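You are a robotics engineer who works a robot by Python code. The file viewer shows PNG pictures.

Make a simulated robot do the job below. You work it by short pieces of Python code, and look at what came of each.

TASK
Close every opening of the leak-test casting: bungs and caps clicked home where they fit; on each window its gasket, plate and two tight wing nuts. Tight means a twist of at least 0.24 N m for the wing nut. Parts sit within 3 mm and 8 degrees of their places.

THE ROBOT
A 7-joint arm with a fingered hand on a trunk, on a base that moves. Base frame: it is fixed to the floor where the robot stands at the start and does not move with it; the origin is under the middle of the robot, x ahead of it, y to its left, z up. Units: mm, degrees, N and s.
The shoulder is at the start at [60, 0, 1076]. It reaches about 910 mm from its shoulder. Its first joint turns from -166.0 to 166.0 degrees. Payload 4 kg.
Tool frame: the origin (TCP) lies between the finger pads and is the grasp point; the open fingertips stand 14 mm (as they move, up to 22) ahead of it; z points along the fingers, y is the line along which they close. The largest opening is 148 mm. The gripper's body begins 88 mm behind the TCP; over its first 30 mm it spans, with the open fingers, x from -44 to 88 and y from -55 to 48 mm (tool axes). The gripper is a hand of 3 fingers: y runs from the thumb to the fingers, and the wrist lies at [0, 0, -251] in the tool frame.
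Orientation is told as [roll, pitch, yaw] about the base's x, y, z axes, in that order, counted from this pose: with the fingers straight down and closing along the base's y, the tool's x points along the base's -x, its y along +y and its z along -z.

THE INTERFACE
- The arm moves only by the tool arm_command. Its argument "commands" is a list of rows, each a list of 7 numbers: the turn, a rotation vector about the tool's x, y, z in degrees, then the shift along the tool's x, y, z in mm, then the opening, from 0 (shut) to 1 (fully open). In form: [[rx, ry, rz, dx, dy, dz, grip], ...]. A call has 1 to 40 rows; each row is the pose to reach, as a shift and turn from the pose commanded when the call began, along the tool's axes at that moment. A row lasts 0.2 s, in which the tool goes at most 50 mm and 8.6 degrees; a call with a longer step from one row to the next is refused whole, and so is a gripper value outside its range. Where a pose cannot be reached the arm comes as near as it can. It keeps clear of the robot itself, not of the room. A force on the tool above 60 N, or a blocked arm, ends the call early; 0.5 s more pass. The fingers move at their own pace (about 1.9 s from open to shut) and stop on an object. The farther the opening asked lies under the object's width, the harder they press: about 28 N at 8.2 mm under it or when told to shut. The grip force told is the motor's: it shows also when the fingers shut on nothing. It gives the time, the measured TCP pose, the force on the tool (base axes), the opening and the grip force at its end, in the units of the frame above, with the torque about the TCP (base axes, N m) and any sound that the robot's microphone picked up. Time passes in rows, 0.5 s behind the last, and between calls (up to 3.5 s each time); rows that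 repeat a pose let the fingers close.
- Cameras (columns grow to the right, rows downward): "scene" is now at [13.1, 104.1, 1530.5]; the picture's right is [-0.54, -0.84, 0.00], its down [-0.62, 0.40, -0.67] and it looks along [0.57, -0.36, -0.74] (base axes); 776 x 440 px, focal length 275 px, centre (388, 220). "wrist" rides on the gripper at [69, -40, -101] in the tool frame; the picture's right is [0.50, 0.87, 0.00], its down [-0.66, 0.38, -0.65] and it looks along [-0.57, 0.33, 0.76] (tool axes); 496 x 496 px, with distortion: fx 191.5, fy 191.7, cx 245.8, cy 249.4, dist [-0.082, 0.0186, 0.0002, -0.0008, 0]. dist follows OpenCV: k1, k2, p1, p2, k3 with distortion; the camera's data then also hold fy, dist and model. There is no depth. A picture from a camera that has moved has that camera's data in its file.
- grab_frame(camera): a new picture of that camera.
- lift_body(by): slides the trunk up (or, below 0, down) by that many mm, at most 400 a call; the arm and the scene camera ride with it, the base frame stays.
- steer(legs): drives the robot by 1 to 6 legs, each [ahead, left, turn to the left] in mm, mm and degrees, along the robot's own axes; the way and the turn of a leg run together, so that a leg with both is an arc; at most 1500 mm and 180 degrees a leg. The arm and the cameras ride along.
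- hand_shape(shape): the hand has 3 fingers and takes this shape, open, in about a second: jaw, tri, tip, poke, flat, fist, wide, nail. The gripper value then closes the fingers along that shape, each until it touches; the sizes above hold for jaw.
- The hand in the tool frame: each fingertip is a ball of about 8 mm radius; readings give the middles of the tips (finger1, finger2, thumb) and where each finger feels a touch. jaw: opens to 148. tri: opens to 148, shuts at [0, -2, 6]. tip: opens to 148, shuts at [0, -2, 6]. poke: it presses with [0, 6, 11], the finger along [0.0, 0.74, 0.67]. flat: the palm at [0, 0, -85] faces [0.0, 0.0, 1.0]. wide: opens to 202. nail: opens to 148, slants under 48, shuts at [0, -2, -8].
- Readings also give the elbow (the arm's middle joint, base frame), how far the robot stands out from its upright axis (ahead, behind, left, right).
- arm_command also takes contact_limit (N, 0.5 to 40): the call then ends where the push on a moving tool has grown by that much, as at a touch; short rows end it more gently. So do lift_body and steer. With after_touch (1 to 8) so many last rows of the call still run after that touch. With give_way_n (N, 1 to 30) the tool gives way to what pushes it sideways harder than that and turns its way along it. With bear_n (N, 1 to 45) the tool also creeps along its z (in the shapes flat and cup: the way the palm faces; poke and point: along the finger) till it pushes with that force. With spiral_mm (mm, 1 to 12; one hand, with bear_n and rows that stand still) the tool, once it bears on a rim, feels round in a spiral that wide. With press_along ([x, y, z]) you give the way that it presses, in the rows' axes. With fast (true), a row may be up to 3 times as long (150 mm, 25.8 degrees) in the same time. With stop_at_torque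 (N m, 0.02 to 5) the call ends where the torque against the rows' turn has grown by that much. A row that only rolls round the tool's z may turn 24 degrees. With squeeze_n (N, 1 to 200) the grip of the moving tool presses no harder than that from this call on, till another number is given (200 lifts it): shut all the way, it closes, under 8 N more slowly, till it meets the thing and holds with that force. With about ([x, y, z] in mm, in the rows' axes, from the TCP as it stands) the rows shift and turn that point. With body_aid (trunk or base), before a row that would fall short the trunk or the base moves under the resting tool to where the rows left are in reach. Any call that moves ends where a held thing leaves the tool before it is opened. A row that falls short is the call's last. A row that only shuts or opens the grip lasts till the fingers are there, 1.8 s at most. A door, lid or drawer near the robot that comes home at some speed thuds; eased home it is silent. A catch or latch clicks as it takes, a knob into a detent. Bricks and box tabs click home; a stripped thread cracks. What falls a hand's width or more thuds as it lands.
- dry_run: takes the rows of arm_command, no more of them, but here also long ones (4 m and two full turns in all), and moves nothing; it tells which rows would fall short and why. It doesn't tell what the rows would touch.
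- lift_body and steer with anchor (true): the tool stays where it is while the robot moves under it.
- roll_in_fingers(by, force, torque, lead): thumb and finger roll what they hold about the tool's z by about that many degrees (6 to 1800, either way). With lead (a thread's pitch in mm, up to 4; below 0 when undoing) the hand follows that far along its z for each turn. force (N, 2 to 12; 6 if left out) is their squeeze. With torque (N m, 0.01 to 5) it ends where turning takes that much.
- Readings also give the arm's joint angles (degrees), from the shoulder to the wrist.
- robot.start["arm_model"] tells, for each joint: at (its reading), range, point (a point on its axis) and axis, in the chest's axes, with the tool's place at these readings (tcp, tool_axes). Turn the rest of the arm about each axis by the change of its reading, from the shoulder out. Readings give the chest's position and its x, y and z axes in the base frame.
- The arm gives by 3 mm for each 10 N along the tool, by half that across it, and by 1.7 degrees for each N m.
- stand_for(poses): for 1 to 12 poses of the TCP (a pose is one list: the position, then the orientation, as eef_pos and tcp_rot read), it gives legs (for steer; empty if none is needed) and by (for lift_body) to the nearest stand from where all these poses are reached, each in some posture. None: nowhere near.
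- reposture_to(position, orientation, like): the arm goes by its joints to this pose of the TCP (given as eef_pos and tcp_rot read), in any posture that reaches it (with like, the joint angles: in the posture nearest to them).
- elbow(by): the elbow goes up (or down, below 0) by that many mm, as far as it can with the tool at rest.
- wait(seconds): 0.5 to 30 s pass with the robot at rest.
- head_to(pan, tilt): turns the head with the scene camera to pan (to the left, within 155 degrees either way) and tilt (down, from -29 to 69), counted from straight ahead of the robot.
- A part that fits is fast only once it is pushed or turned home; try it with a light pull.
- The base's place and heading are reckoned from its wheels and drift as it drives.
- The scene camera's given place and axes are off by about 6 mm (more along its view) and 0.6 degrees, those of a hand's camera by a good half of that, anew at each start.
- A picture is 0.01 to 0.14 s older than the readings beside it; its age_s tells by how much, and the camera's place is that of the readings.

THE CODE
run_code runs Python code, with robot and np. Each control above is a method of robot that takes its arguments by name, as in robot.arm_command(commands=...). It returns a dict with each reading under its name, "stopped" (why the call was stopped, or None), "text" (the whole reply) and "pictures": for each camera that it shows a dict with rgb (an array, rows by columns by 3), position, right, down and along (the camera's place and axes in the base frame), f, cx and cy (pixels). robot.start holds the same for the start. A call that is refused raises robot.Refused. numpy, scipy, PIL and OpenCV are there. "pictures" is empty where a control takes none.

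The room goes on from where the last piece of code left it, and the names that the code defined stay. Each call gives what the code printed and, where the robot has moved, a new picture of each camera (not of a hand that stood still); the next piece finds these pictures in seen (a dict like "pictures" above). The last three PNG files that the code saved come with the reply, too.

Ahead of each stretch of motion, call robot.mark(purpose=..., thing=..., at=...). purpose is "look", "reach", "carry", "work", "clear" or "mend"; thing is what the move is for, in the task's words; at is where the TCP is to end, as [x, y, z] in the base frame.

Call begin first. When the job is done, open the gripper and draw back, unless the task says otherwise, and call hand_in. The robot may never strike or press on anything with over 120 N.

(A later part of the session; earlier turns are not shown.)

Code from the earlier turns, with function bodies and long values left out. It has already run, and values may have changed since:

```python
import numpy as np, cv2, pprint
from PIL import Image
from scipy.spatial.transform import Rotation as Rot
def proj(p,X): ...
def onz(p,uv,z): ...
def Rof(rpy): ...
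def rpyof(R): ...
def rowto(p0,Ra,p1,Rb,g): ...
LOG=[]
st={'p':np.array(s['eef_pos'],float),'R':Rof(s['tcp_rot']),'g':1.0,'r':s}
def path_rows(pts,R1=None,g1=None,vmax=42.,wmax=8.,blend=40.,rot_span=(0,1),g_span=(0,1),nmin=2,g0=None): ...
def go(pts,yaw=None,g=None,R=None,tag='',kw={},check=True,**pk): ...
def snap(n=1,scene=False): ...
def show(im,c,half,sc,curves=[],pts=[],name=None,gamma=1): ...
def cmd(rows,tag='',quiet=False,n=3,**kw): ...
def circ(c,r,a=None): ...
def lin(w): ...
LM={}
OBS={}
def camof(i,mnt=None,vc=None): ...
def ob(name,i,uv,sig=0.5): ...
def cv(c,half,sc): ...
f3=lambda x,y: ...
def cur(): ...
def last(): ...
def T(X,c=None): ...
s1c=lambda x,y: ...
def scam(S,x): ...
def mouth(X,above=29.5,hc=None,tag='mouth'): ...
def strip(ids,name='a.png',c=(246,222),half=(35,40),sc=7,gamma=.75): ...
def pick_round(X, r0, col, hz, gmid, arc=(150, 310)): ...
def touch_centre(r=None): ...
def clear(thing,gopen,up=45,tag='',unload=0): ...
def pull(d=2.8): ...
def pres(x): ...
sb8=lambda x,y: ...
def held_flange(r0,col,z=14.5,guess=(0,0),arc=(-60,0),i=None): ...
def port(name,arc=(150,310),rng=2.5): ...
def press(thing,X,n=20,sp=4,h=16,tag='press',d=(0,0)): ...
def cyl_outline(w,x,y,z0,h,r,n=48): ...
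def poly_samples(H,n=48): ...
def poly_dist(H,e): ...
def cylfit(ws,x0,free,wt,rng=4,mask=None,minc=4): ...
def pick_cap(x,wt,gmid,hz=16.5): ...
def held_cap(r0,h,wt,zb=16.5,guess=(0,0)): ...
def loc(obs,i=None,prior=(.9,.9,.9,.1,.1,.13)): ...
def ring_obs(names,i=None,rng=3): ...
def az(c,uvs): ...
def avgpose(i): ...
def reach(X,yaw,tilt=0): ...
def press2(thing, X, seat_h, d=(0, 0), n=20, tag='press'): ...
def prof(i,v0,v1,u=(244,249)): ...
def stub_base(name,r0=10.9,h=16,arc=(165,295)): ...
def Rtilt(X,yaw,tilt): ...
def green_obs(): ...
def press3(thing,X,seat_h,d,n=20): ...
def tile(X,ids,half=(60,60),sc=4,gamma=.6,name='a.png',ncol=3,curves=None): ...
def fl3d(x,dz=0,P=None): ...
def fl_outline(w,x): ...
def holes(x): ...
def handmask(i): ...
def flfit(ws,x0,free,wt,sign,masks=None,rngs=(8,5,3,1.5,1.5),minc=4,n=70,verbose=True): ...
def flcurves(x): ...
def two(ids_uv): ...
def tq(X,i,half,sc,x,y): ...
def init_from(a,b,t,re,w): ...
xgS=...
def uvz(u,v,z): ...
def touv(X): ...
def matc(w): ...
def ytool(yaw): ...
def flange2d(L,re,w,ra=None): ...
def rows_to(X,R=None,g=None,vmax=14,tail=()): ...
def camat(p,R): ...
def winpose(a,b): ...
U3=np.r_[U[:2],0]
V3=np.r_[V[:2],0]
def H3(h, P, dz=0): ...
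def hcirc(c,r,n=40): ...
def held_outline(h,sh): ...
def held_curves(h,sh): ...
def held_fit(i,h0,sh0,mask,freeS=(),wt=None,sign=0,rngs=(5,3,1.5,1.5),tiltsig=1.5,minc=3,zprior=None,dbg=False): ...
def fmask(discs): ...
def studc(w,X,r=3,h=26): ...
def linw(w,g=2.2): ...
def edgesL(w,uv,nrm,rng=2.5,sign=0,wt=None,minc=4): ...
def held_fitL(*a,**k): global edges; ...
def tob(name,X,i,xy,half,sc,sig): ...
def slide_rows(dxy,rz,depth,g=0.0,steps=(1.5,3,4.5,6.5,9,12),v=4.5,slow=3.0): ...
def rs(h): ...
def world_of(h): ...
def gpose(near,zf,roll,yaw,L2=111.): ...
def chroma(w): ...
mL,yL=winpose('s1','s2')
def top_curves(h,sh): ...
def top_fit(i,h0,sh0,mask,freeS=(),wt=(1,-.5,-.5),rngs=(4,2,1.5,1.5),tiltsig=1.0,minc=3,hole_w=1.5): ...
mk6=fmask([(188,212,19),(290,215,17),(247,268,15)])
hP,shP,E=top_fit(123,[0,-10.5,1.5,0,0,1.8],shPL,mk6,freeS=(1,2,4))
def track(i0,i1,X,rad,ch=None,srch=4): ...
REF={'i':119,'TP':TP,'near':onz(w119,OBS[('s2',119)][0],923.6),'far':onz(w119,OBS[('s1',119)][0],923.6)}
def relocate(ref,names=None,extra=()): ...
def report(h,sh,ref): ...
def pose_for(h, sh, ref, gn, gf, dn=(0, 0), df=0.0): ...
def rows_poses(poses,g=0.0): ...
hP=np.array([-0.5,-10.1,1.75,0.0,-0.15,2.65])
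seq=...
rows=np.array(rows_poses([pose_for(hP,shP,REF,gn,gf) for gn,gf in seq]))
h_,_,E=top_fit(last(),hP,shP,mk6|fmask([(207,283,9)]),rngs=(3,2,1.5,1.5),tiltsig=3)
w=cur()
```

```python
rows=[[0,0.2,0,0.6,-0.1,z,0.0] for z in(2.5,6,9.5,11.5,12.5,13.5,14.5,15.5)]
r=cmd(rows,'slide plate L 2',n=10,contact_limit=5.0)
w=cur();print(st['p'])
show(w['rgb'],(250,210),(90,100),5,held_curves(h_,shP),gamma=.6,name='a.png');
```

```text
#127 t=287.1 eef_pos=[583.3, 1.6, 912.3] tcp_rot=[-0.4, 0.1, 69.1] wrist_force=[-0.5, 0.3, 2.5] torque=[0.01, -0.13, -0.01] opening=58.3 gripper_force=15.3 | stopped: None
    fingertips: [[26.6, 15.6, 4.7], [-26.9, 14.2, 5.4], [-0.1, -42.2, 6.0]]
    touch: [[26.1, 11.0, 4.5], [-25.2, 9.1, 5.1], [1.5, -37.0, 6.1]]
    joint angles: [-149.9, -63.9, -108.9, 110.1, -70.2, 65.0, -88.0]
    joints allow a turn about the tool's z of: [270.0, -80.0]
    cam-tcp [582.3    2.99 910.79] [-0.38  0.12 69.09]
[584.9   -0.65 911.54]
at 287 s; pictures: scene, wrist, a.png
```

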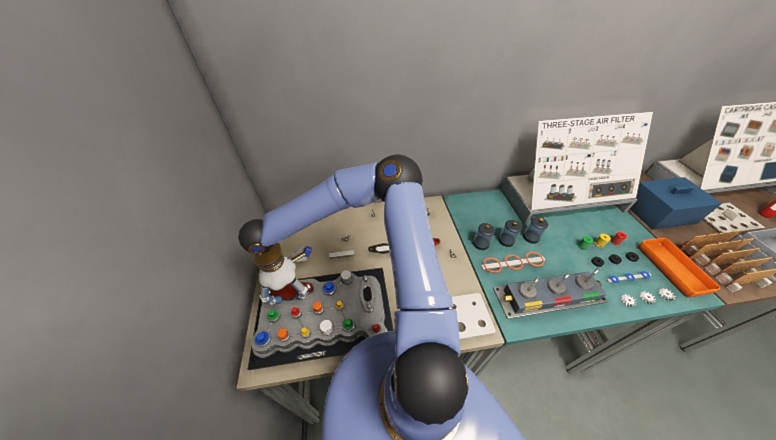

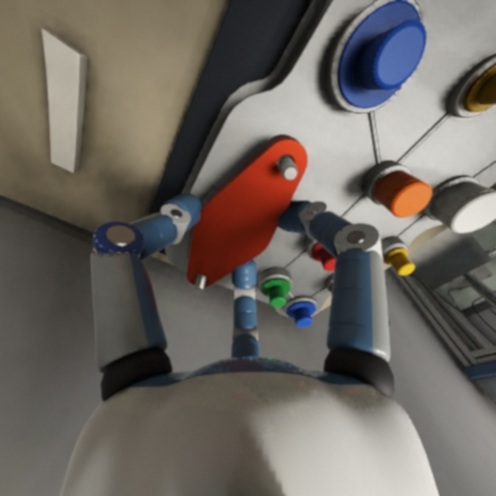

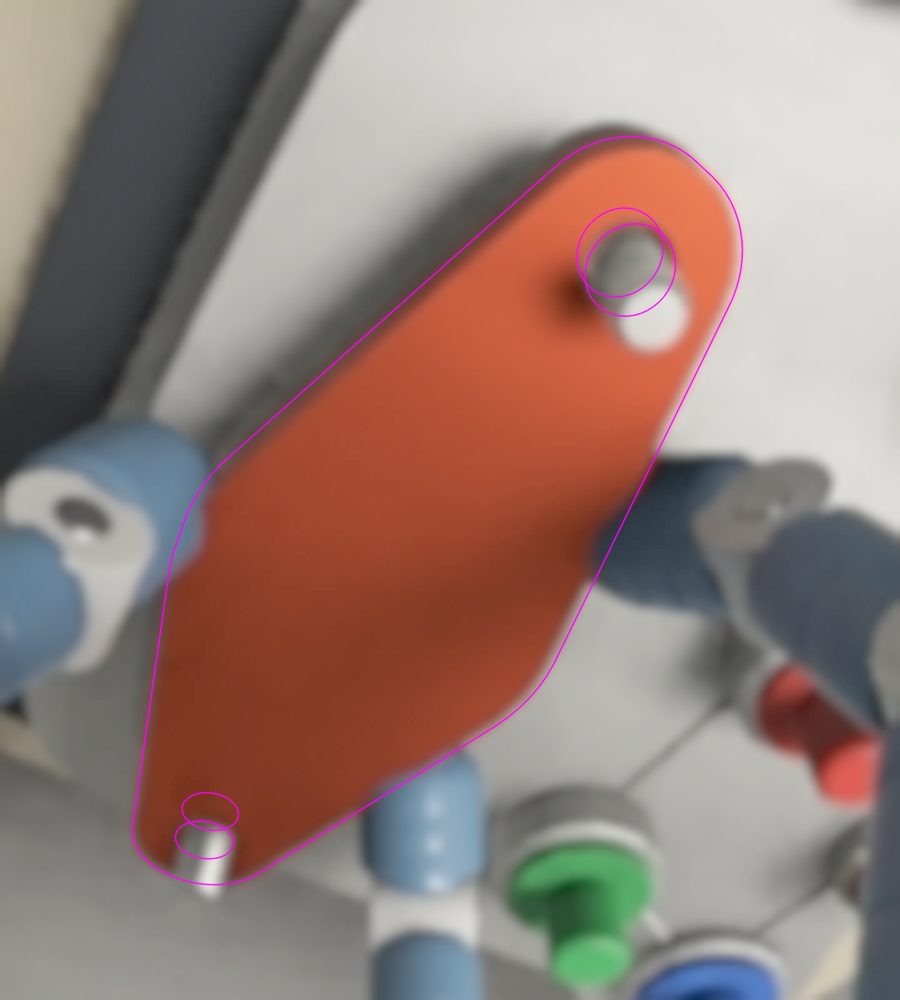

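```python
cur();p=st['p'].copy()
robot.mark(purpose='clear',thing='large plate',at=[float(x) for x in p+[0,0,45]])
rows=[[0,0,0,0,0,-0.7,0.44],[0,0,0,0,0,-1,0.53]]+path_rows([p+[0,0,45]],None,0.53,g0=0.53,vmax=18)
r=cmd(rows,'clear plate L',n=12)
w=cur()
xx=[mL[0],mL[1],66.0,907,6.5,55.5,12.2,27.6]
show(w['rgb'],(250,205),(90,95),5,flcurves(xx)(w),gamma=.6,name='a.png');
```

```text
#128 t=290.4 eef_pos=[583.7, 2.6, 955.9] tcp_rot=[-0.3, 0.2, 69.1] wrist_force=[-0.1, -0.9, 0.6] torque=[0.01, 0.04, -0.02] opening=78.3 gripper_force=0.0 | stopped: None
    fingertips: [[42.0, 23.9, 5.3], [-41.4, 23.5, 6.1], [0.0, -48.0, 5.4]]
    joint angles: [-148.3, -60.4, -104.1, 108.9, -65.1, 69.1, -90.5]
    joints allow a turn about the tool's z of: [280.0, -80.0]
    cam-tcp [583.18   3.99 955.47] [-0.29  0.27 69.16]
at 290 s; pictures: scene, wrist, a.png
```

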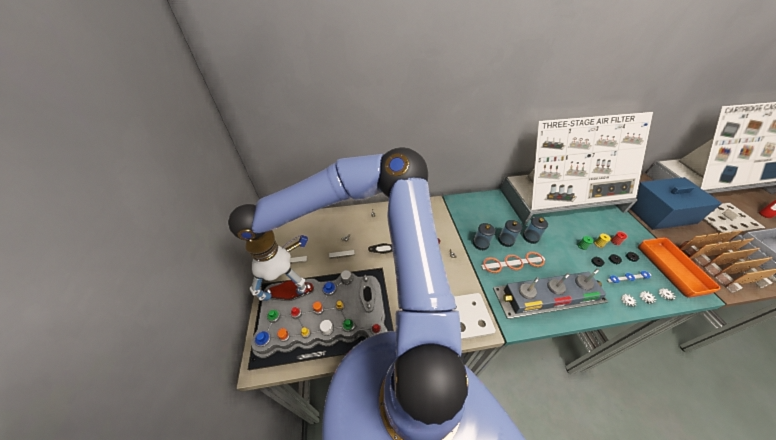

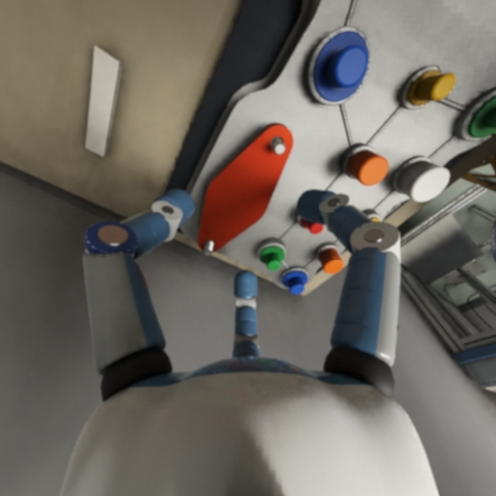

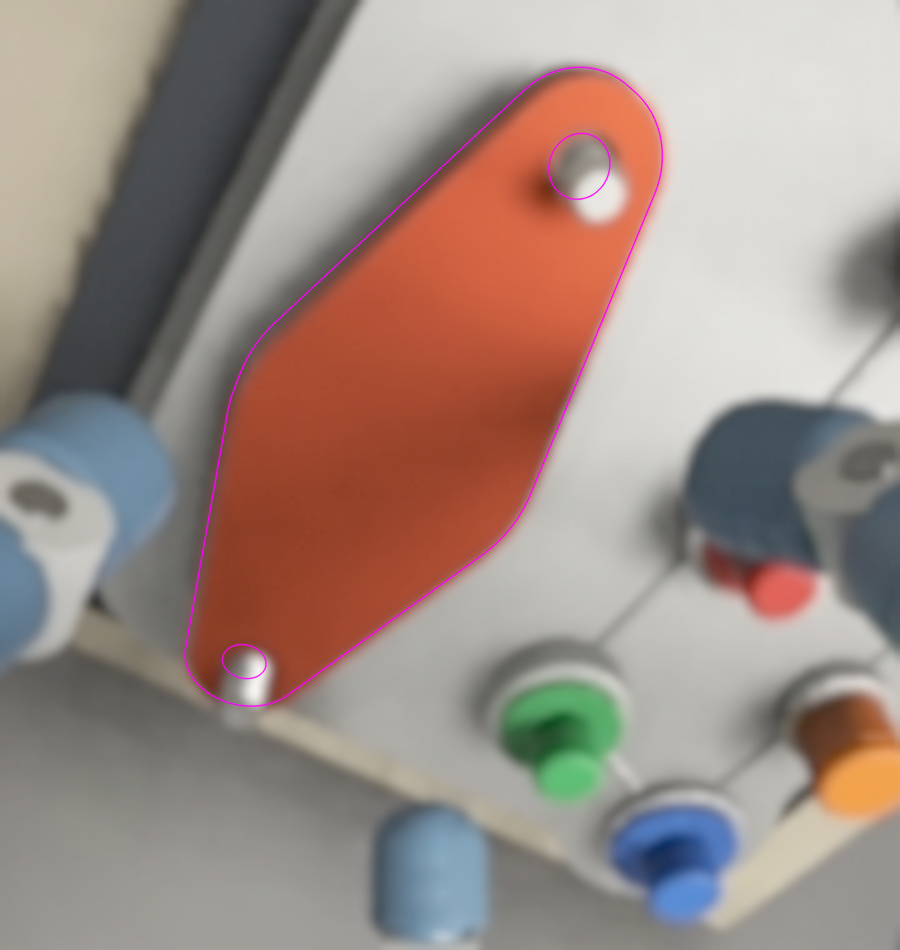

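```python
cur()
tg=np.r_[xgS[:2],0]+6.0*ytool(xgS[2]);tg[2]=866
robot.mark(purpose='reach',thing='small gasket',at=[float(x) for x in tg])
r=go([tg+[2,25,92],tg+[0,0,31]],yaw=xgS[2],g=0.47,tag='hover gasket S',kw=dict(n=16),blend=50)
w=cur()
show(w['rgb'],(250,170),(190,150),4,flcurves(xgS)(w),gamma=.6,name='a.png');
```

```text
#129 t=293.2 eef_pos=[599.0, -326.6, 894.4] tcp_rot=[0.6, 0.1, 61.1] wrist_force=[-0.1, 0.1, -0.7] torque=[0.01, -0.01, -0.03] opening=69.8 gripper_force=0.0 | stopped: None
    fingertips: [[36.7, 21.9, 6.5], [-38.1, 22.0, 5.9], [-0.8, -43.7, 6.9]]
    joint angles: [-111.1, -68.4, -110.2, 102.5, -71.3, 67.3, -125.4]
    joints allow a turn about the tool's z of: [320.0, -50.0]
    cam-tcp [ 597.58 -325.61  893.99] [ 0.52  0.32 61.15]
at 293 s; pictures: scene, wrist, a.png
```

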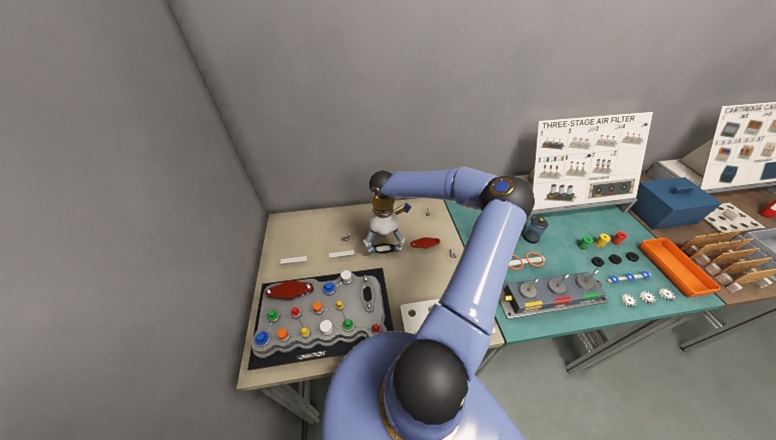

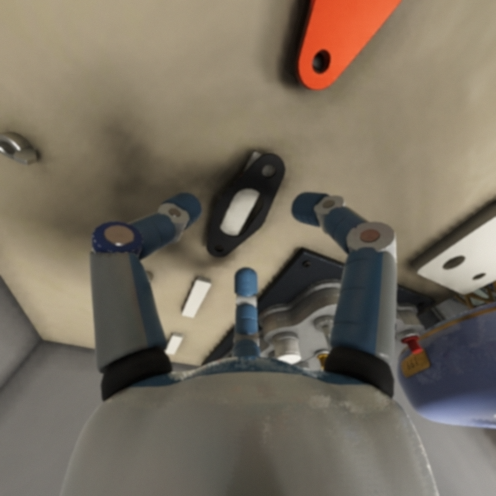

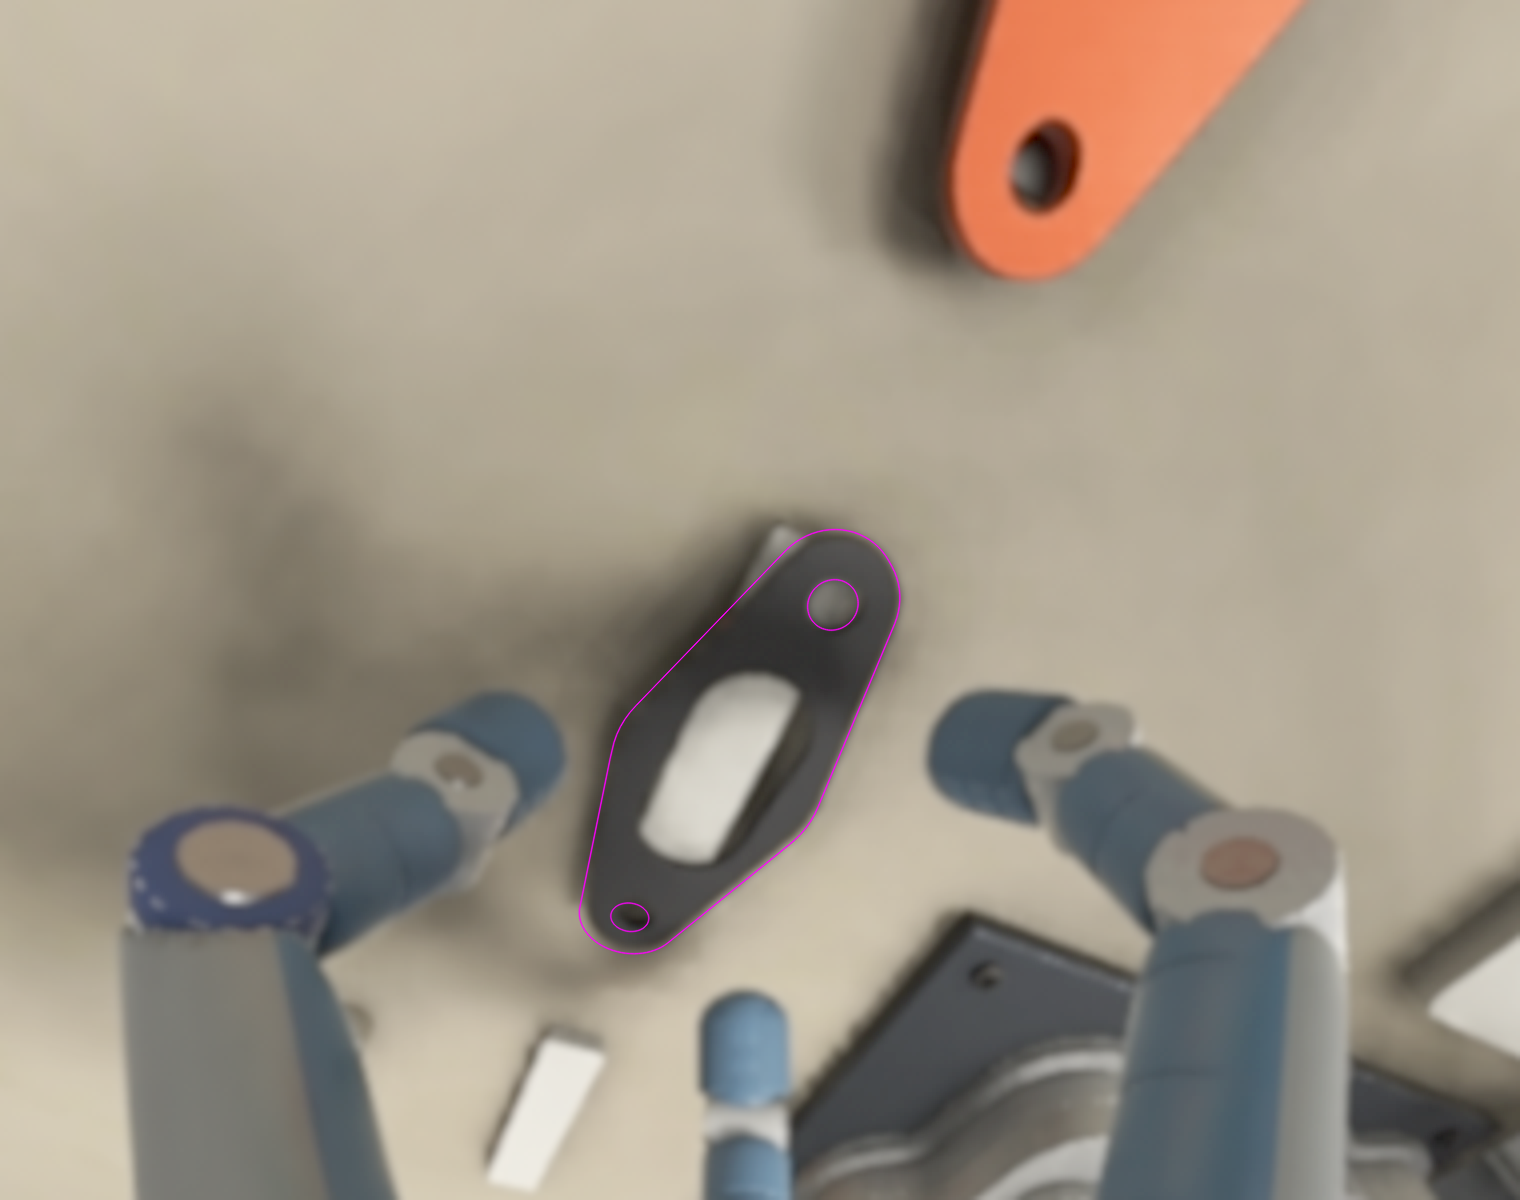

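```python
mm=np.zeros((496,496),np.uint8);cv2.line(mm,(258,153),(214,200),1,12);cv2.line(mm,(214,200),(205,245),1,10);mS=mm>0
xs=flfit([w],[*xgS[:4],3,*xgS[5:]],[0,1,2],None,1,masks=[mS],rngs=(2,1.5,1.5),n=120)
cur()
tg=np.r_[xs[:2],0]+6.0*ytool(xs[2]);tg[2]=866.2
rows=rows_to(tg,Rof([0,0,xs[2]]),vmax=7);print(np.round(rows,2))
r=cmd(rows,'down gasket S',n=12,contact_limit=3.0)
w=cur()
shGS=np.array([42.2,12.2,22.5,3,4.8])
hh=np.r_[T(np.r_[xs[:2],xs[3]]),0,0,0];print(hh)
mm=np.zeros((496,496),np.uint8);cv2.line(mm,(262,155),(208,212),1,14);cv2.line(mm,(208,212),(200,262),1,10)
hS,_,E=held_fitL(last(),hh,shGS,(mm>0)|fmask([(295,205,12),(246,272,12)]),rngs=(3,2,1.5),tiltsig=.1,dbg=True)
show(w['rgb'],(250,210),(90,85),5,held_curves(hS,shGS),pts=[E],gamma=.6,name='a.png');
```

```text
fl [ 604.5  -329.65   59.89  862.17    3.     42.42   11.94   22.23] 66 0.14
[[ 0.15 -0.06  0.25 -0.69  0.1   7.    0.47]
 [ 0.3  -0.11  0.5  -1.38  0.21 13.06  0.47]
 [ 0.45 -0.17  0.75 -2.06  0.31 18.19  0.47]
 [ 0.56 -0.21  0.93 -2.58  0.39 22.39  0.47]
 [ 0.56 -0.21  0.93 -2.58  0.39 25.66  0.47]
 [ 0.56 -0.21  0.93 -2.58  0.39 27.99  0.47]]
#130 t=294.9 eef_pos=[597.5, -323.7, 867.5] tcp_rot=[-0.4, -0.3, 60.0] wrist_force=[0.2, -0.3, -0.2] torque=[0.01, 0.03, 0.0] opening=69.8 gripper_force=0.2 | stopped: None
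    fingertips: [[36.7, 21.9, 6.5], [-38.1, 22.0, 5.9], [-0.8, -43.7, 6.9]]
    joint angles: [-111.7, -70.4, -112.9, 103.8, -74.9, 63.7, -122.1]
    joints allow a turn about the tool's z of: [310.0, -50.0]
    cam-tcp [ 598.01 -322.71  866.32] [-0.56 -0.09 60.06]
[-0.22 -7.16  4.8   0.    0.    0.  ]
held [-0.28 -6.65  5.52  0.01 -0.04 -0.78] [42.2 12.2 22.5  3.   4.8] 86 0.09
at 295 s; pictures: scene, wrist, a.png
```

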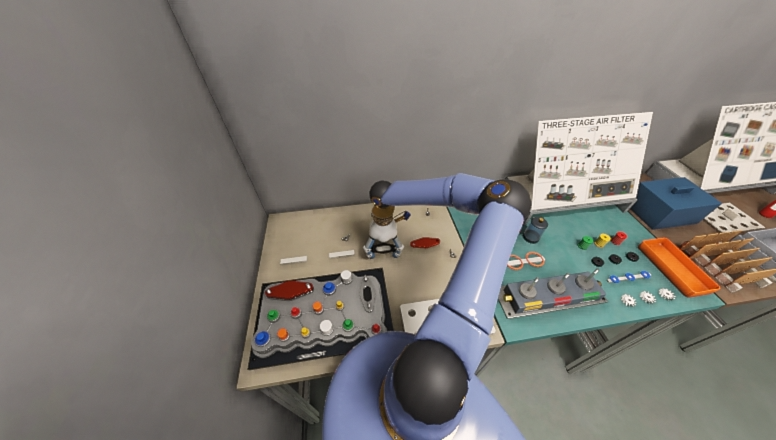

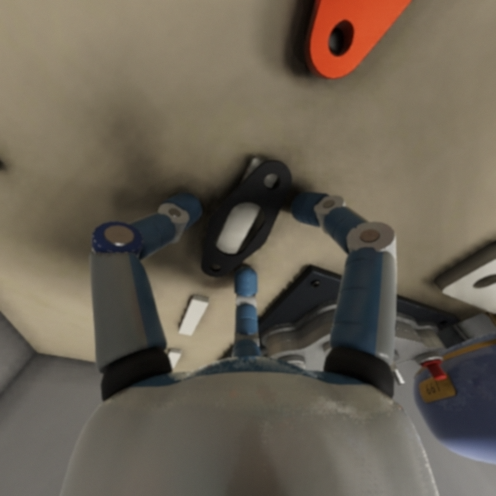

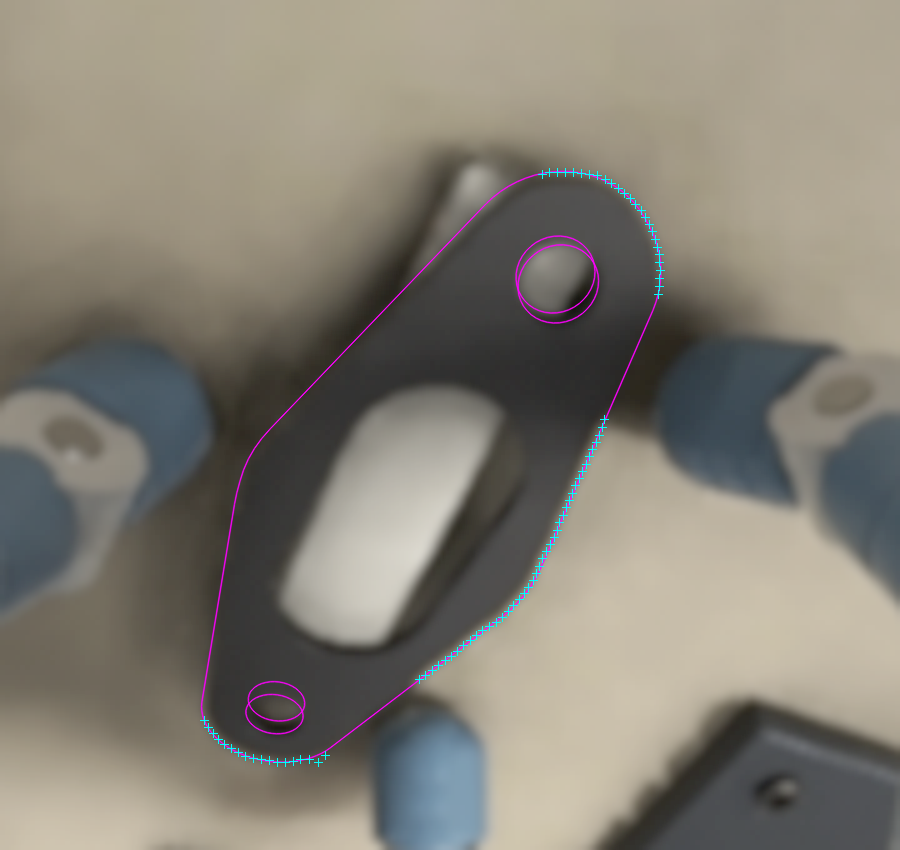

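```python
r=cmd([[0,0,-0.7,-0.3,-0.3,1.3,0.41],[0,0,-0.7,-0.3,-0.3,1.3,0.0]],'grip gasket S',n=10,squeeze_n=11)
w=cur()
show(w['rgb'],(250,210),(90,85),5,held_curves(np.r_[0,-6.4,4,0,0,0],shGS),gamma=.6,name='a.png');
mS_,yS=winpose('s3','s4');print(mS_,yS,np.linalg.norm(LM['s3']-LM['s4']))
I=cv2.resize(LOG[-1]['w']['rgb'],None,fx=2,fy=2,interpolation=cv2.INTER_CUBIC).copy()
for k,(du,dv,z) in enumerate([(0,0,936),(0,-60,950),(20,-65,950),(35,-60,955)]):
    p=mS_+7*ytool(yS)+du*U3+dv*V3;p[2]=z;c=camat(p,Rof([0,0,yS]));col=[(255,0,0),(0,255,0),(0,255,255),(255,255,0)][k]
    for n in('s3','s4'):
        q=proj(c,np.array([LM[n],LM[n]-[0,0,26]]))*2;cv2.line(I,tuple(q[0].astype(int).tolist()),tuple(q[1].astype(int).tolist()),col,3);cv2.circle(I,tuple(q[0].astype(int).tolist()),6,col,2)
    for n in 'DCGHdcb':
        q=proj(c,np.r_[LM[n][:2],917])[0]*2
        if np.all(np.isfinite(q)): cv2.putText(I,n,tuple(q.astype(int).tolist()),0,.7,col,2)
Image.fromarray(I).save('b.png')
```

```text
#131 t=296.6 eef_pos=[599.2, -322.0, 866.3] tcp_rot=[-0.3, -0.3, 60.6] wrist_force=[-0.6, -0.3, -0.1] torque=[0.03, -0.02, 0.02] opening=47.4 gripper_force=10.6 | stopped: None
    fingertips: [[20.3, 14.2, 3.3], [-22.2, 16.2, 3.4], [-0.1, -31.3, 5.9]]
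    touch: [[19.9, 13.1, 4.0], [-20.3, 11.7, 4.3], [0.9, -26.9, 4.8]]
    joint angles: [-112.0, -70.6, -113.0, 103.6, -75.0, 63.8, -122.5]
    joints allow a turn about the tool's z of: [310.0, -50.0]
    cam-tcp [ 599.35 -322.16  864.93] [-0.5  -0.15 60.51]
[ 467.83 -189.4   923.04] -23.681881308945965 83.90728243264127
at 297 s; pictures: scene, wrist, a.png, b.png
```

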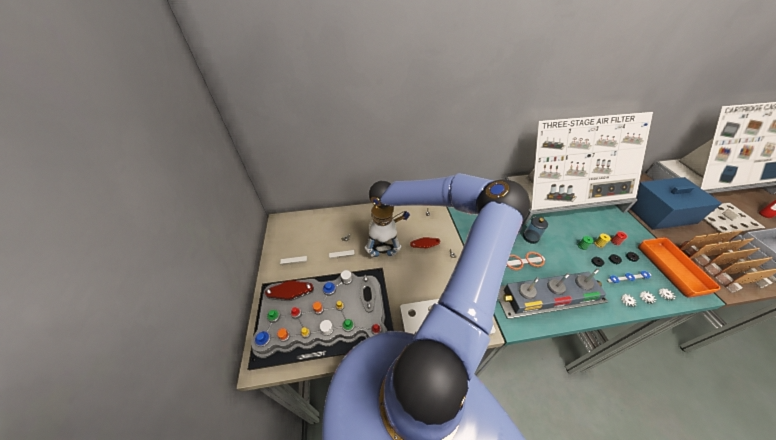

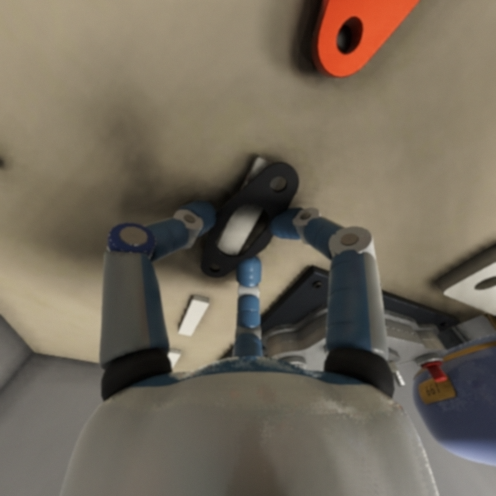

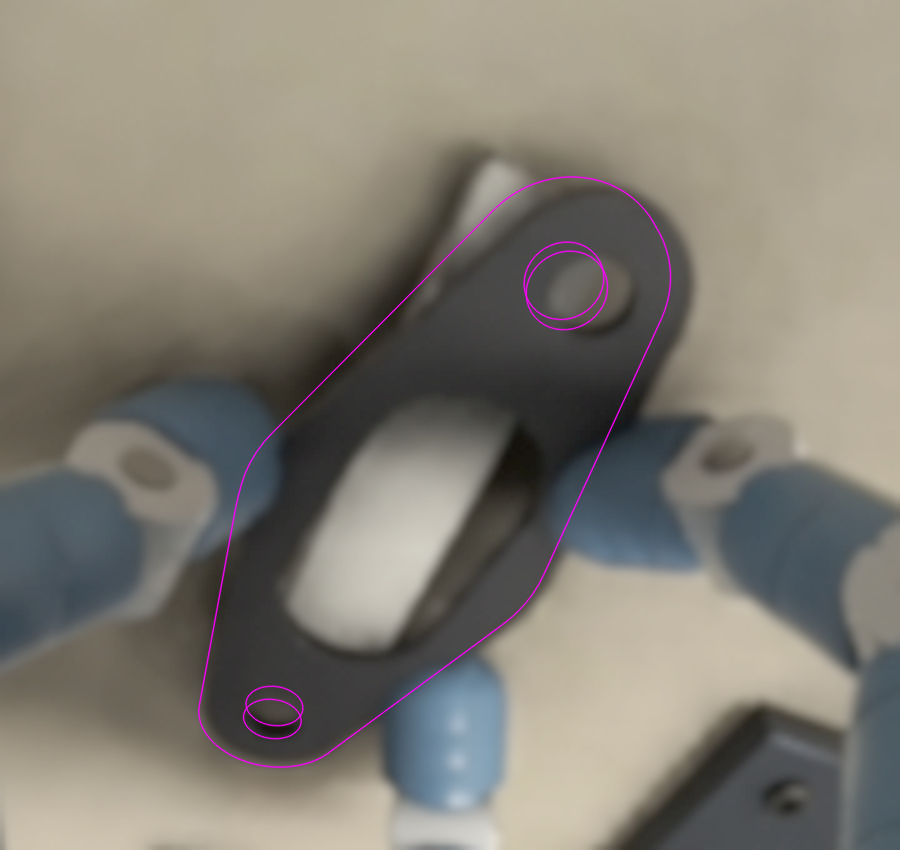

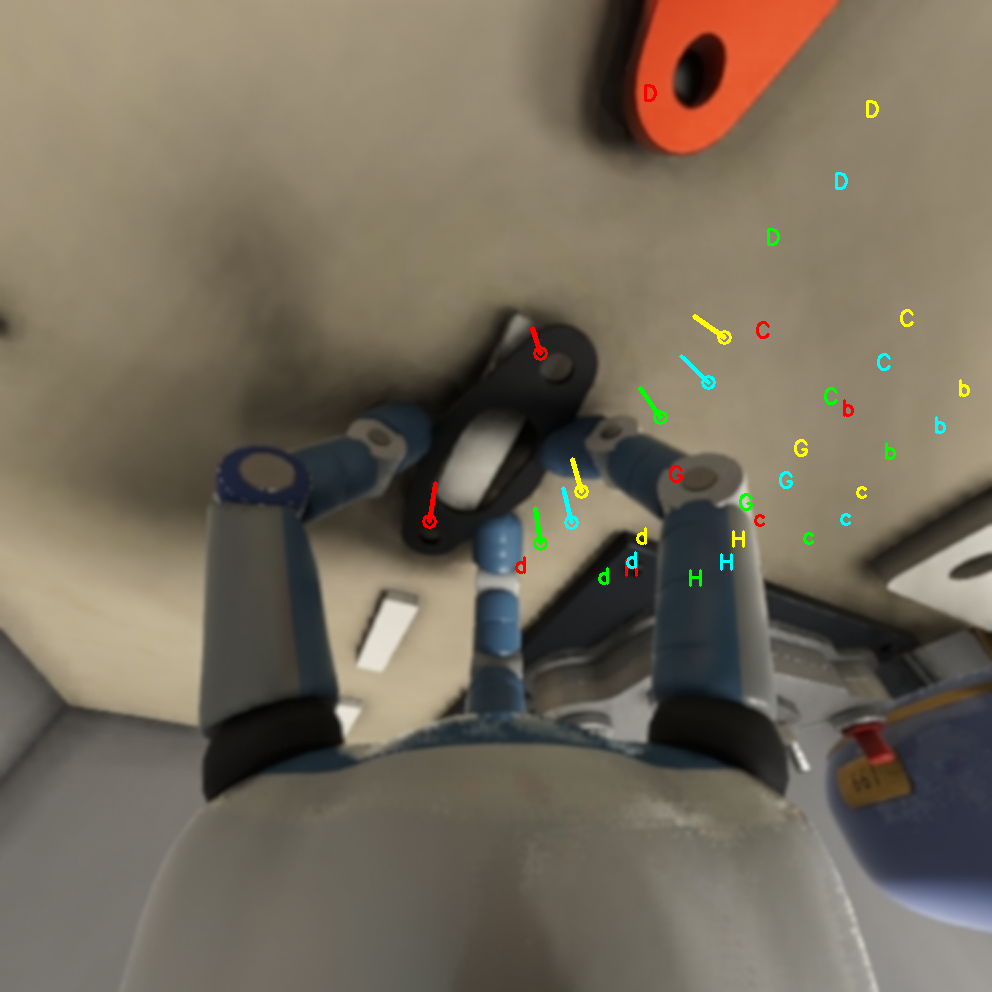

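```python
cur()
p=mS_+7*ytool(yS)+10*U3-60*V3;p[2]=948
fin=mS_+7*ytool(yS);fin[2]=910
robot.mark(purpose='carry',thing='small gasket',at=[float(x) for x in fin])
r=go([st['p']+[0,0,78],p],yaw=yS+2.5,tag='carry gasket S',kw=dict(n=16,squeeze_n=8),vmax=16,blend=45,rot_span=(0.12,1))
w=cur()
show(w['rgb'],(310,200),(185,150),4,[proj(w,circ(LM[n],2.9)) for n in('s3','s4')],gamma=.7,name='a.png');
```

```text
#132 t=300.4 eef_pos=[455.5, -240.0, 948.8] tcp_rot=[-0.3, 0.0, -20.9] wrist_force=[-0.7, 1.7, -0.5] torque=[-0.01, -0.03, 0.0] opening=48.6 gripper_force=8.1 | stopped: None
    fingertips: [[24.3, 14.6, 3.3], [-24.1, 14.5, 4.9], [0.3, -33.3, 5.7]]
    touch: [[24.2, 10.5, 4.3], [-21.6, 7.9, 5.2], [0.6, -28.5, 5.0]]
    joint angles: [-97.4, -39.3, -104.5, 137.6, -56.8, 47.5, -34.4]
    joints allow a turn about the tool's z of: [240.0, -150.0]
    cam-tcp [ 454.88 -239.53  948.88] [ -0.24   0.13 -20.96]
at 300 s; pictures: scene, wrist, a.png
```

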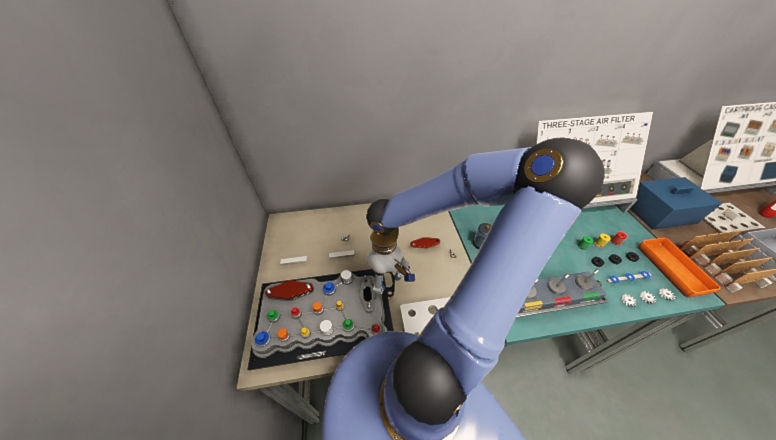

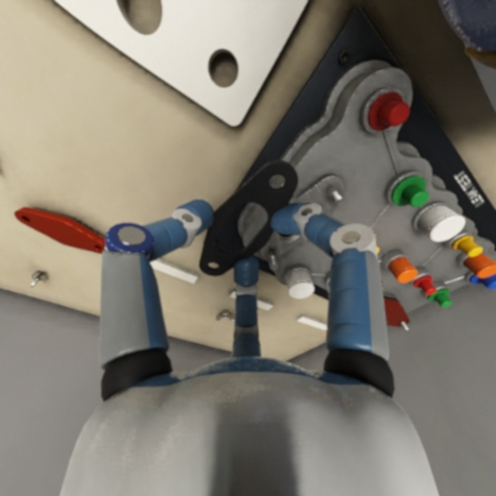

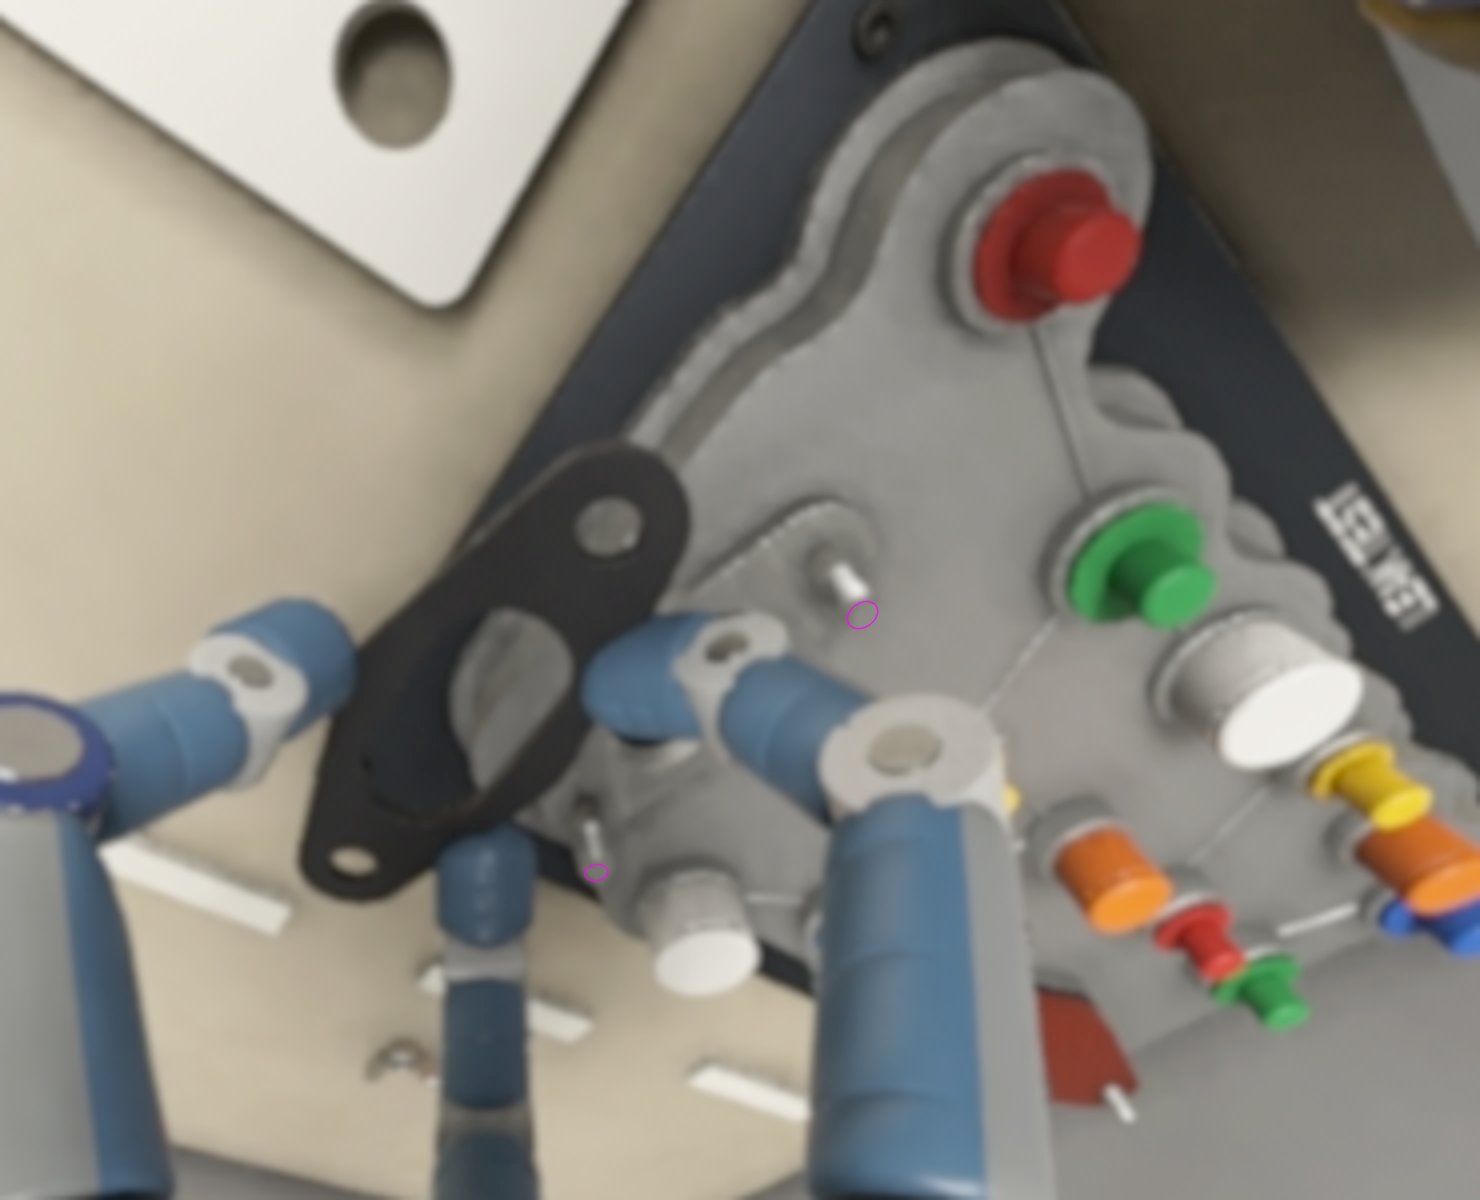

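```python
snap(40);w=cur();i132=last()
def stretch(I,lo=2,hi=90):
    a,b=np.percentile(I,[lo,hi]);return np.clip((I.astype(float)-a)/(b-a+1e-6)*220+15,0,255).astype(np.uint8)
ims=[]
for n in('s3','s4'):
    c=np.round(proj(w,LM[n]-[0,0,10])[0]);print(n,c)
    A=stretch(show(w['rgb'],c,18,14,[]));B=show(w['rgb'],c,18,14,studc(w,LM[n],2.9)+studc(w,LM[n]-[0,0,1],4,25),gamma=1)
    ims.append(np.hstack([A,B]))
Image.fromarray(np.vstack(ims)).save('b.png')
mk7=fmask([(198,214,18),(288,220,19),(246,268,15)])
mm=np.zeros((496,496),np.uint8);cv2.line(mm,(268,162),(240,190),1,9)
hS,shS,E=held_fitL(i132,[0,-6.5,4,0,0,2.5],shGS,mk7|(mm>0),rngs=(4,2,1.5,1.5),tiltsig=1,dbg=True)
print(H3(hS,np.array([[42.2,0],[-42.2,0]]),1.5))
show(w['rgb'],(250,216),(60,68),7,held_curves(hS,shS),pts=[E],gamma=.5,name='a.png');
```

```text
s3 [273. 261.]
s4 [335. 197.]
held [ 1.68 -6.59  3.21  0.01  1.14  2.13] [42.2 12.2 22.5  3.   4.8] 117 0.08
[[ 43.87  -5.02   3.87]
 [-40.46  -8.15   5.55]]
at 300 s; pictures: b.png, a.png
```

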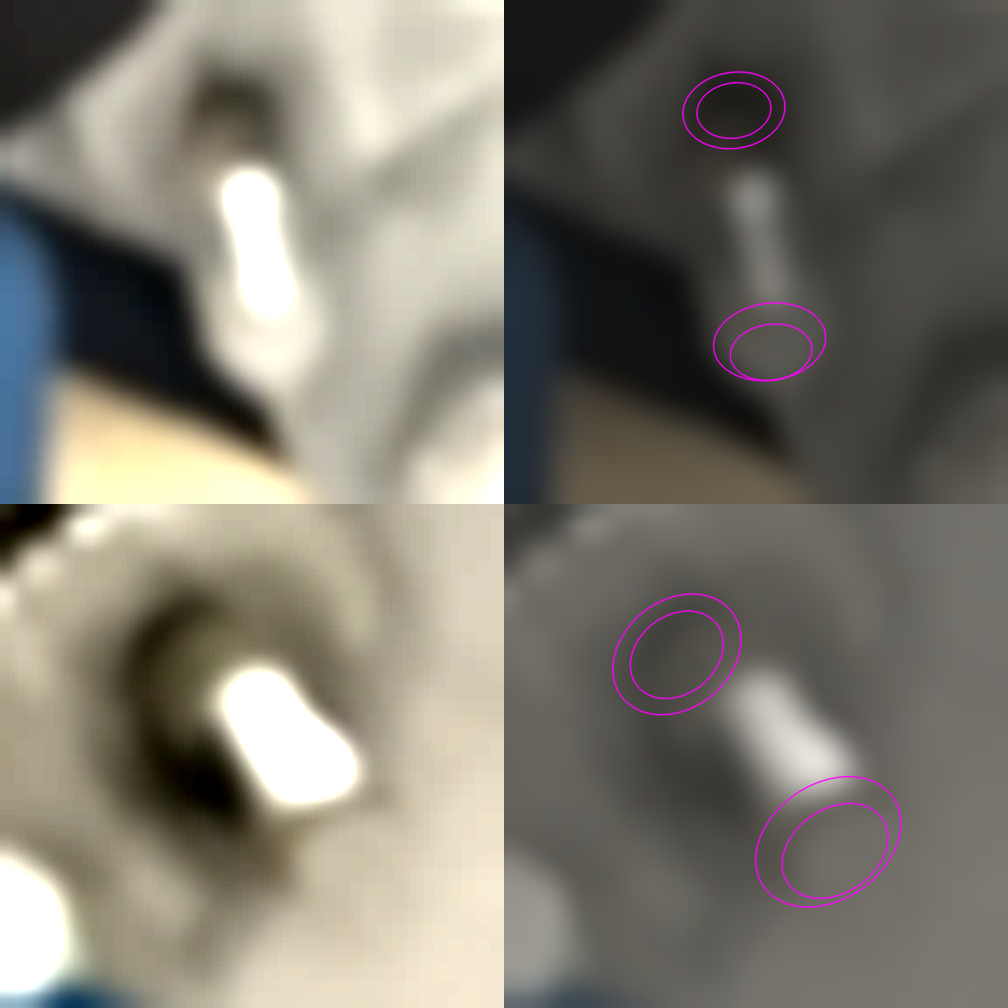

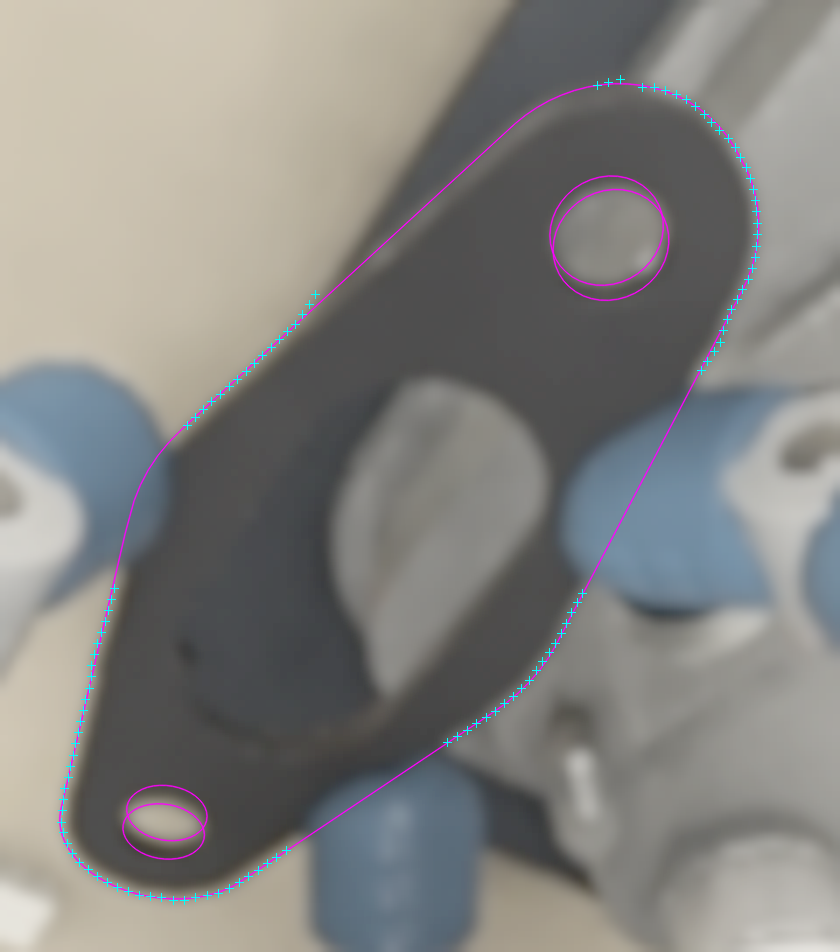

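```python
w132=camof(i132)
ob('s3',i132,cv((273,261),18,14)(268,352),.4);ob('s4',i132,cv((335,197),18,14)(334,350),.5)
cvv=cv((310,200),(185,150),4)
TP2={}
for n,xy,rad in[('D',(1096,257),9),('C',(1178,595),9.5),('b',(1291,713),16),('c',(1130,900),12.5),('d',(706,962),16)]:
    uv=cvv(*xy);zs=np.arange(905,930,.1);dd=[np.linalg.norm(onz(w132,uv,z)[:2]-LM[n][:2]) for z in zs];z=zs[np.argmin(dd)]
    TP2[n]=(onz(w132,uv,z),rad);print(n,round(z,1),round(z-LM[n][2],1),round(min(dd),2))
REF2={'i':i132,'TP':TP2,'near':onz(w132,OBS[('s4',i132)][0],923.3),'far':onz(w132,OBS[('s3',i132)][0],923.3)}
d=REF2['far']-REF2['near'];print(REF2['near'],REF2['far'],LM['s4'],LM['s3'],np.linalg.norm(d),np.degrees(np.arctan2(d[1],d[0])))
```

```text
D 915.5 17.8 0.38
C 914.4 16.9 0.24
b 914.6 4.1 1.23
c 920.8 3.0 1.11
d 917.4 3.8 0.79
[ 429.31 -172.62  923.3 ] [ 506.28 -206.13  923.3 ] [ 429.41 -172.55  922.72] [ 506.25 -206.25  923.35] 83.9507202570237 -23.523156037232308
at 300 s; pictures: none, as the robot has not moved
```

```python
for n,z in dict(D=915.3,C=914.9,b=914.8,c=922.0,d=917.8).items(): TP2[n]=(onz(w132,proj(w132,TP2[n][0])[0],z),TP2[n][1])
cur()
p,Rt=pose_for(hS,shS,REF2,2.5,5.8);print(p,rpyof(Rt))
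r=go([p+[-2,-5,11],p],R=Rt,tag='gasket S over studs',kw=dict(n=24),vmax=13,blend=15)
relocate(REF2)
h_,_,E=held_fitL(last(),hS,shS,mk7,rngs=(2,1.5,1.5),tiltsig=1,dbg=True)
dd=report(h_,shS,REF2);w=cur()
show(w['rgb'],(300,180),(190,150),4,[proj(w,circ(X,rad)) for X,rad in TP2.values()]+held_curves(h_,shS),gamma=.6,name='a.png')
show(w['rgb'],(277,181),16,20,[proj(w,circ(REF2['near'],2.9)),proj(w,circ(REF2['near']-[0,0,1],4))]+held_curves(h_,shS),gamma=.8,name='b.png');
```

```text
[ 471.47 -183.73  933.74] [ -0.09  -3.39 -21.39]
#133 t=302.3 eef_pos=[471.6, -181.4, 933.9] tcp_rot=[0.1, -3.1, -21.0] wrist_force=[-1.3, 0.1, -0.1] torque=[0.01, 0.02, 0.02] opening=49.3 gripper_force=7.8 | stopped: None
    fingertips: [[27.1, 14.0, 5.5], [-23.7, 13.1, 5.1], [0.5, -33.0, 5.2]]
    touch: [[26.5, 11.9, 5.0], [-22.7, 7.3, 6.0], [1.9, -26.9, 6.0]]
    joint angles: [-112.2, -37.5, -109.5, 140.1, -62.8, 41.3, -17.6]
    joints allow a turn about the tool's z of: [220.0, -160.0]
    cam-tcp [ 472.04 -180.37  932.2 ] [  0.08  -3.   -20.98]
skip D 1.13
skip c 0.99
skip d 0.89
skip D 1.13
skip c 0.99
skip d 0.89
loc [-0.09  0.06 -0.05 -0.    0.    0.04] res [-0.3  0.4  0.2 -0.3]
held [ 5.1  -6.69  3.02  0.98  0.74  3.05] [42.2 12.2 22.5  3.   4.8] 138 0.11
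hole undersides [[47.28, -4.49, 5.49], [-37.0, -8.99, 6.54]] 
studs [[44.89, -5.96, 7.32], [-38.87, -9.29, 11.77]] 
stud-hole [[-2.38, -1.46, 1.83], [-1.88, -0.3, 5.24]]
at 302 s; pictures: scene, wrist, a.png, b.png
```

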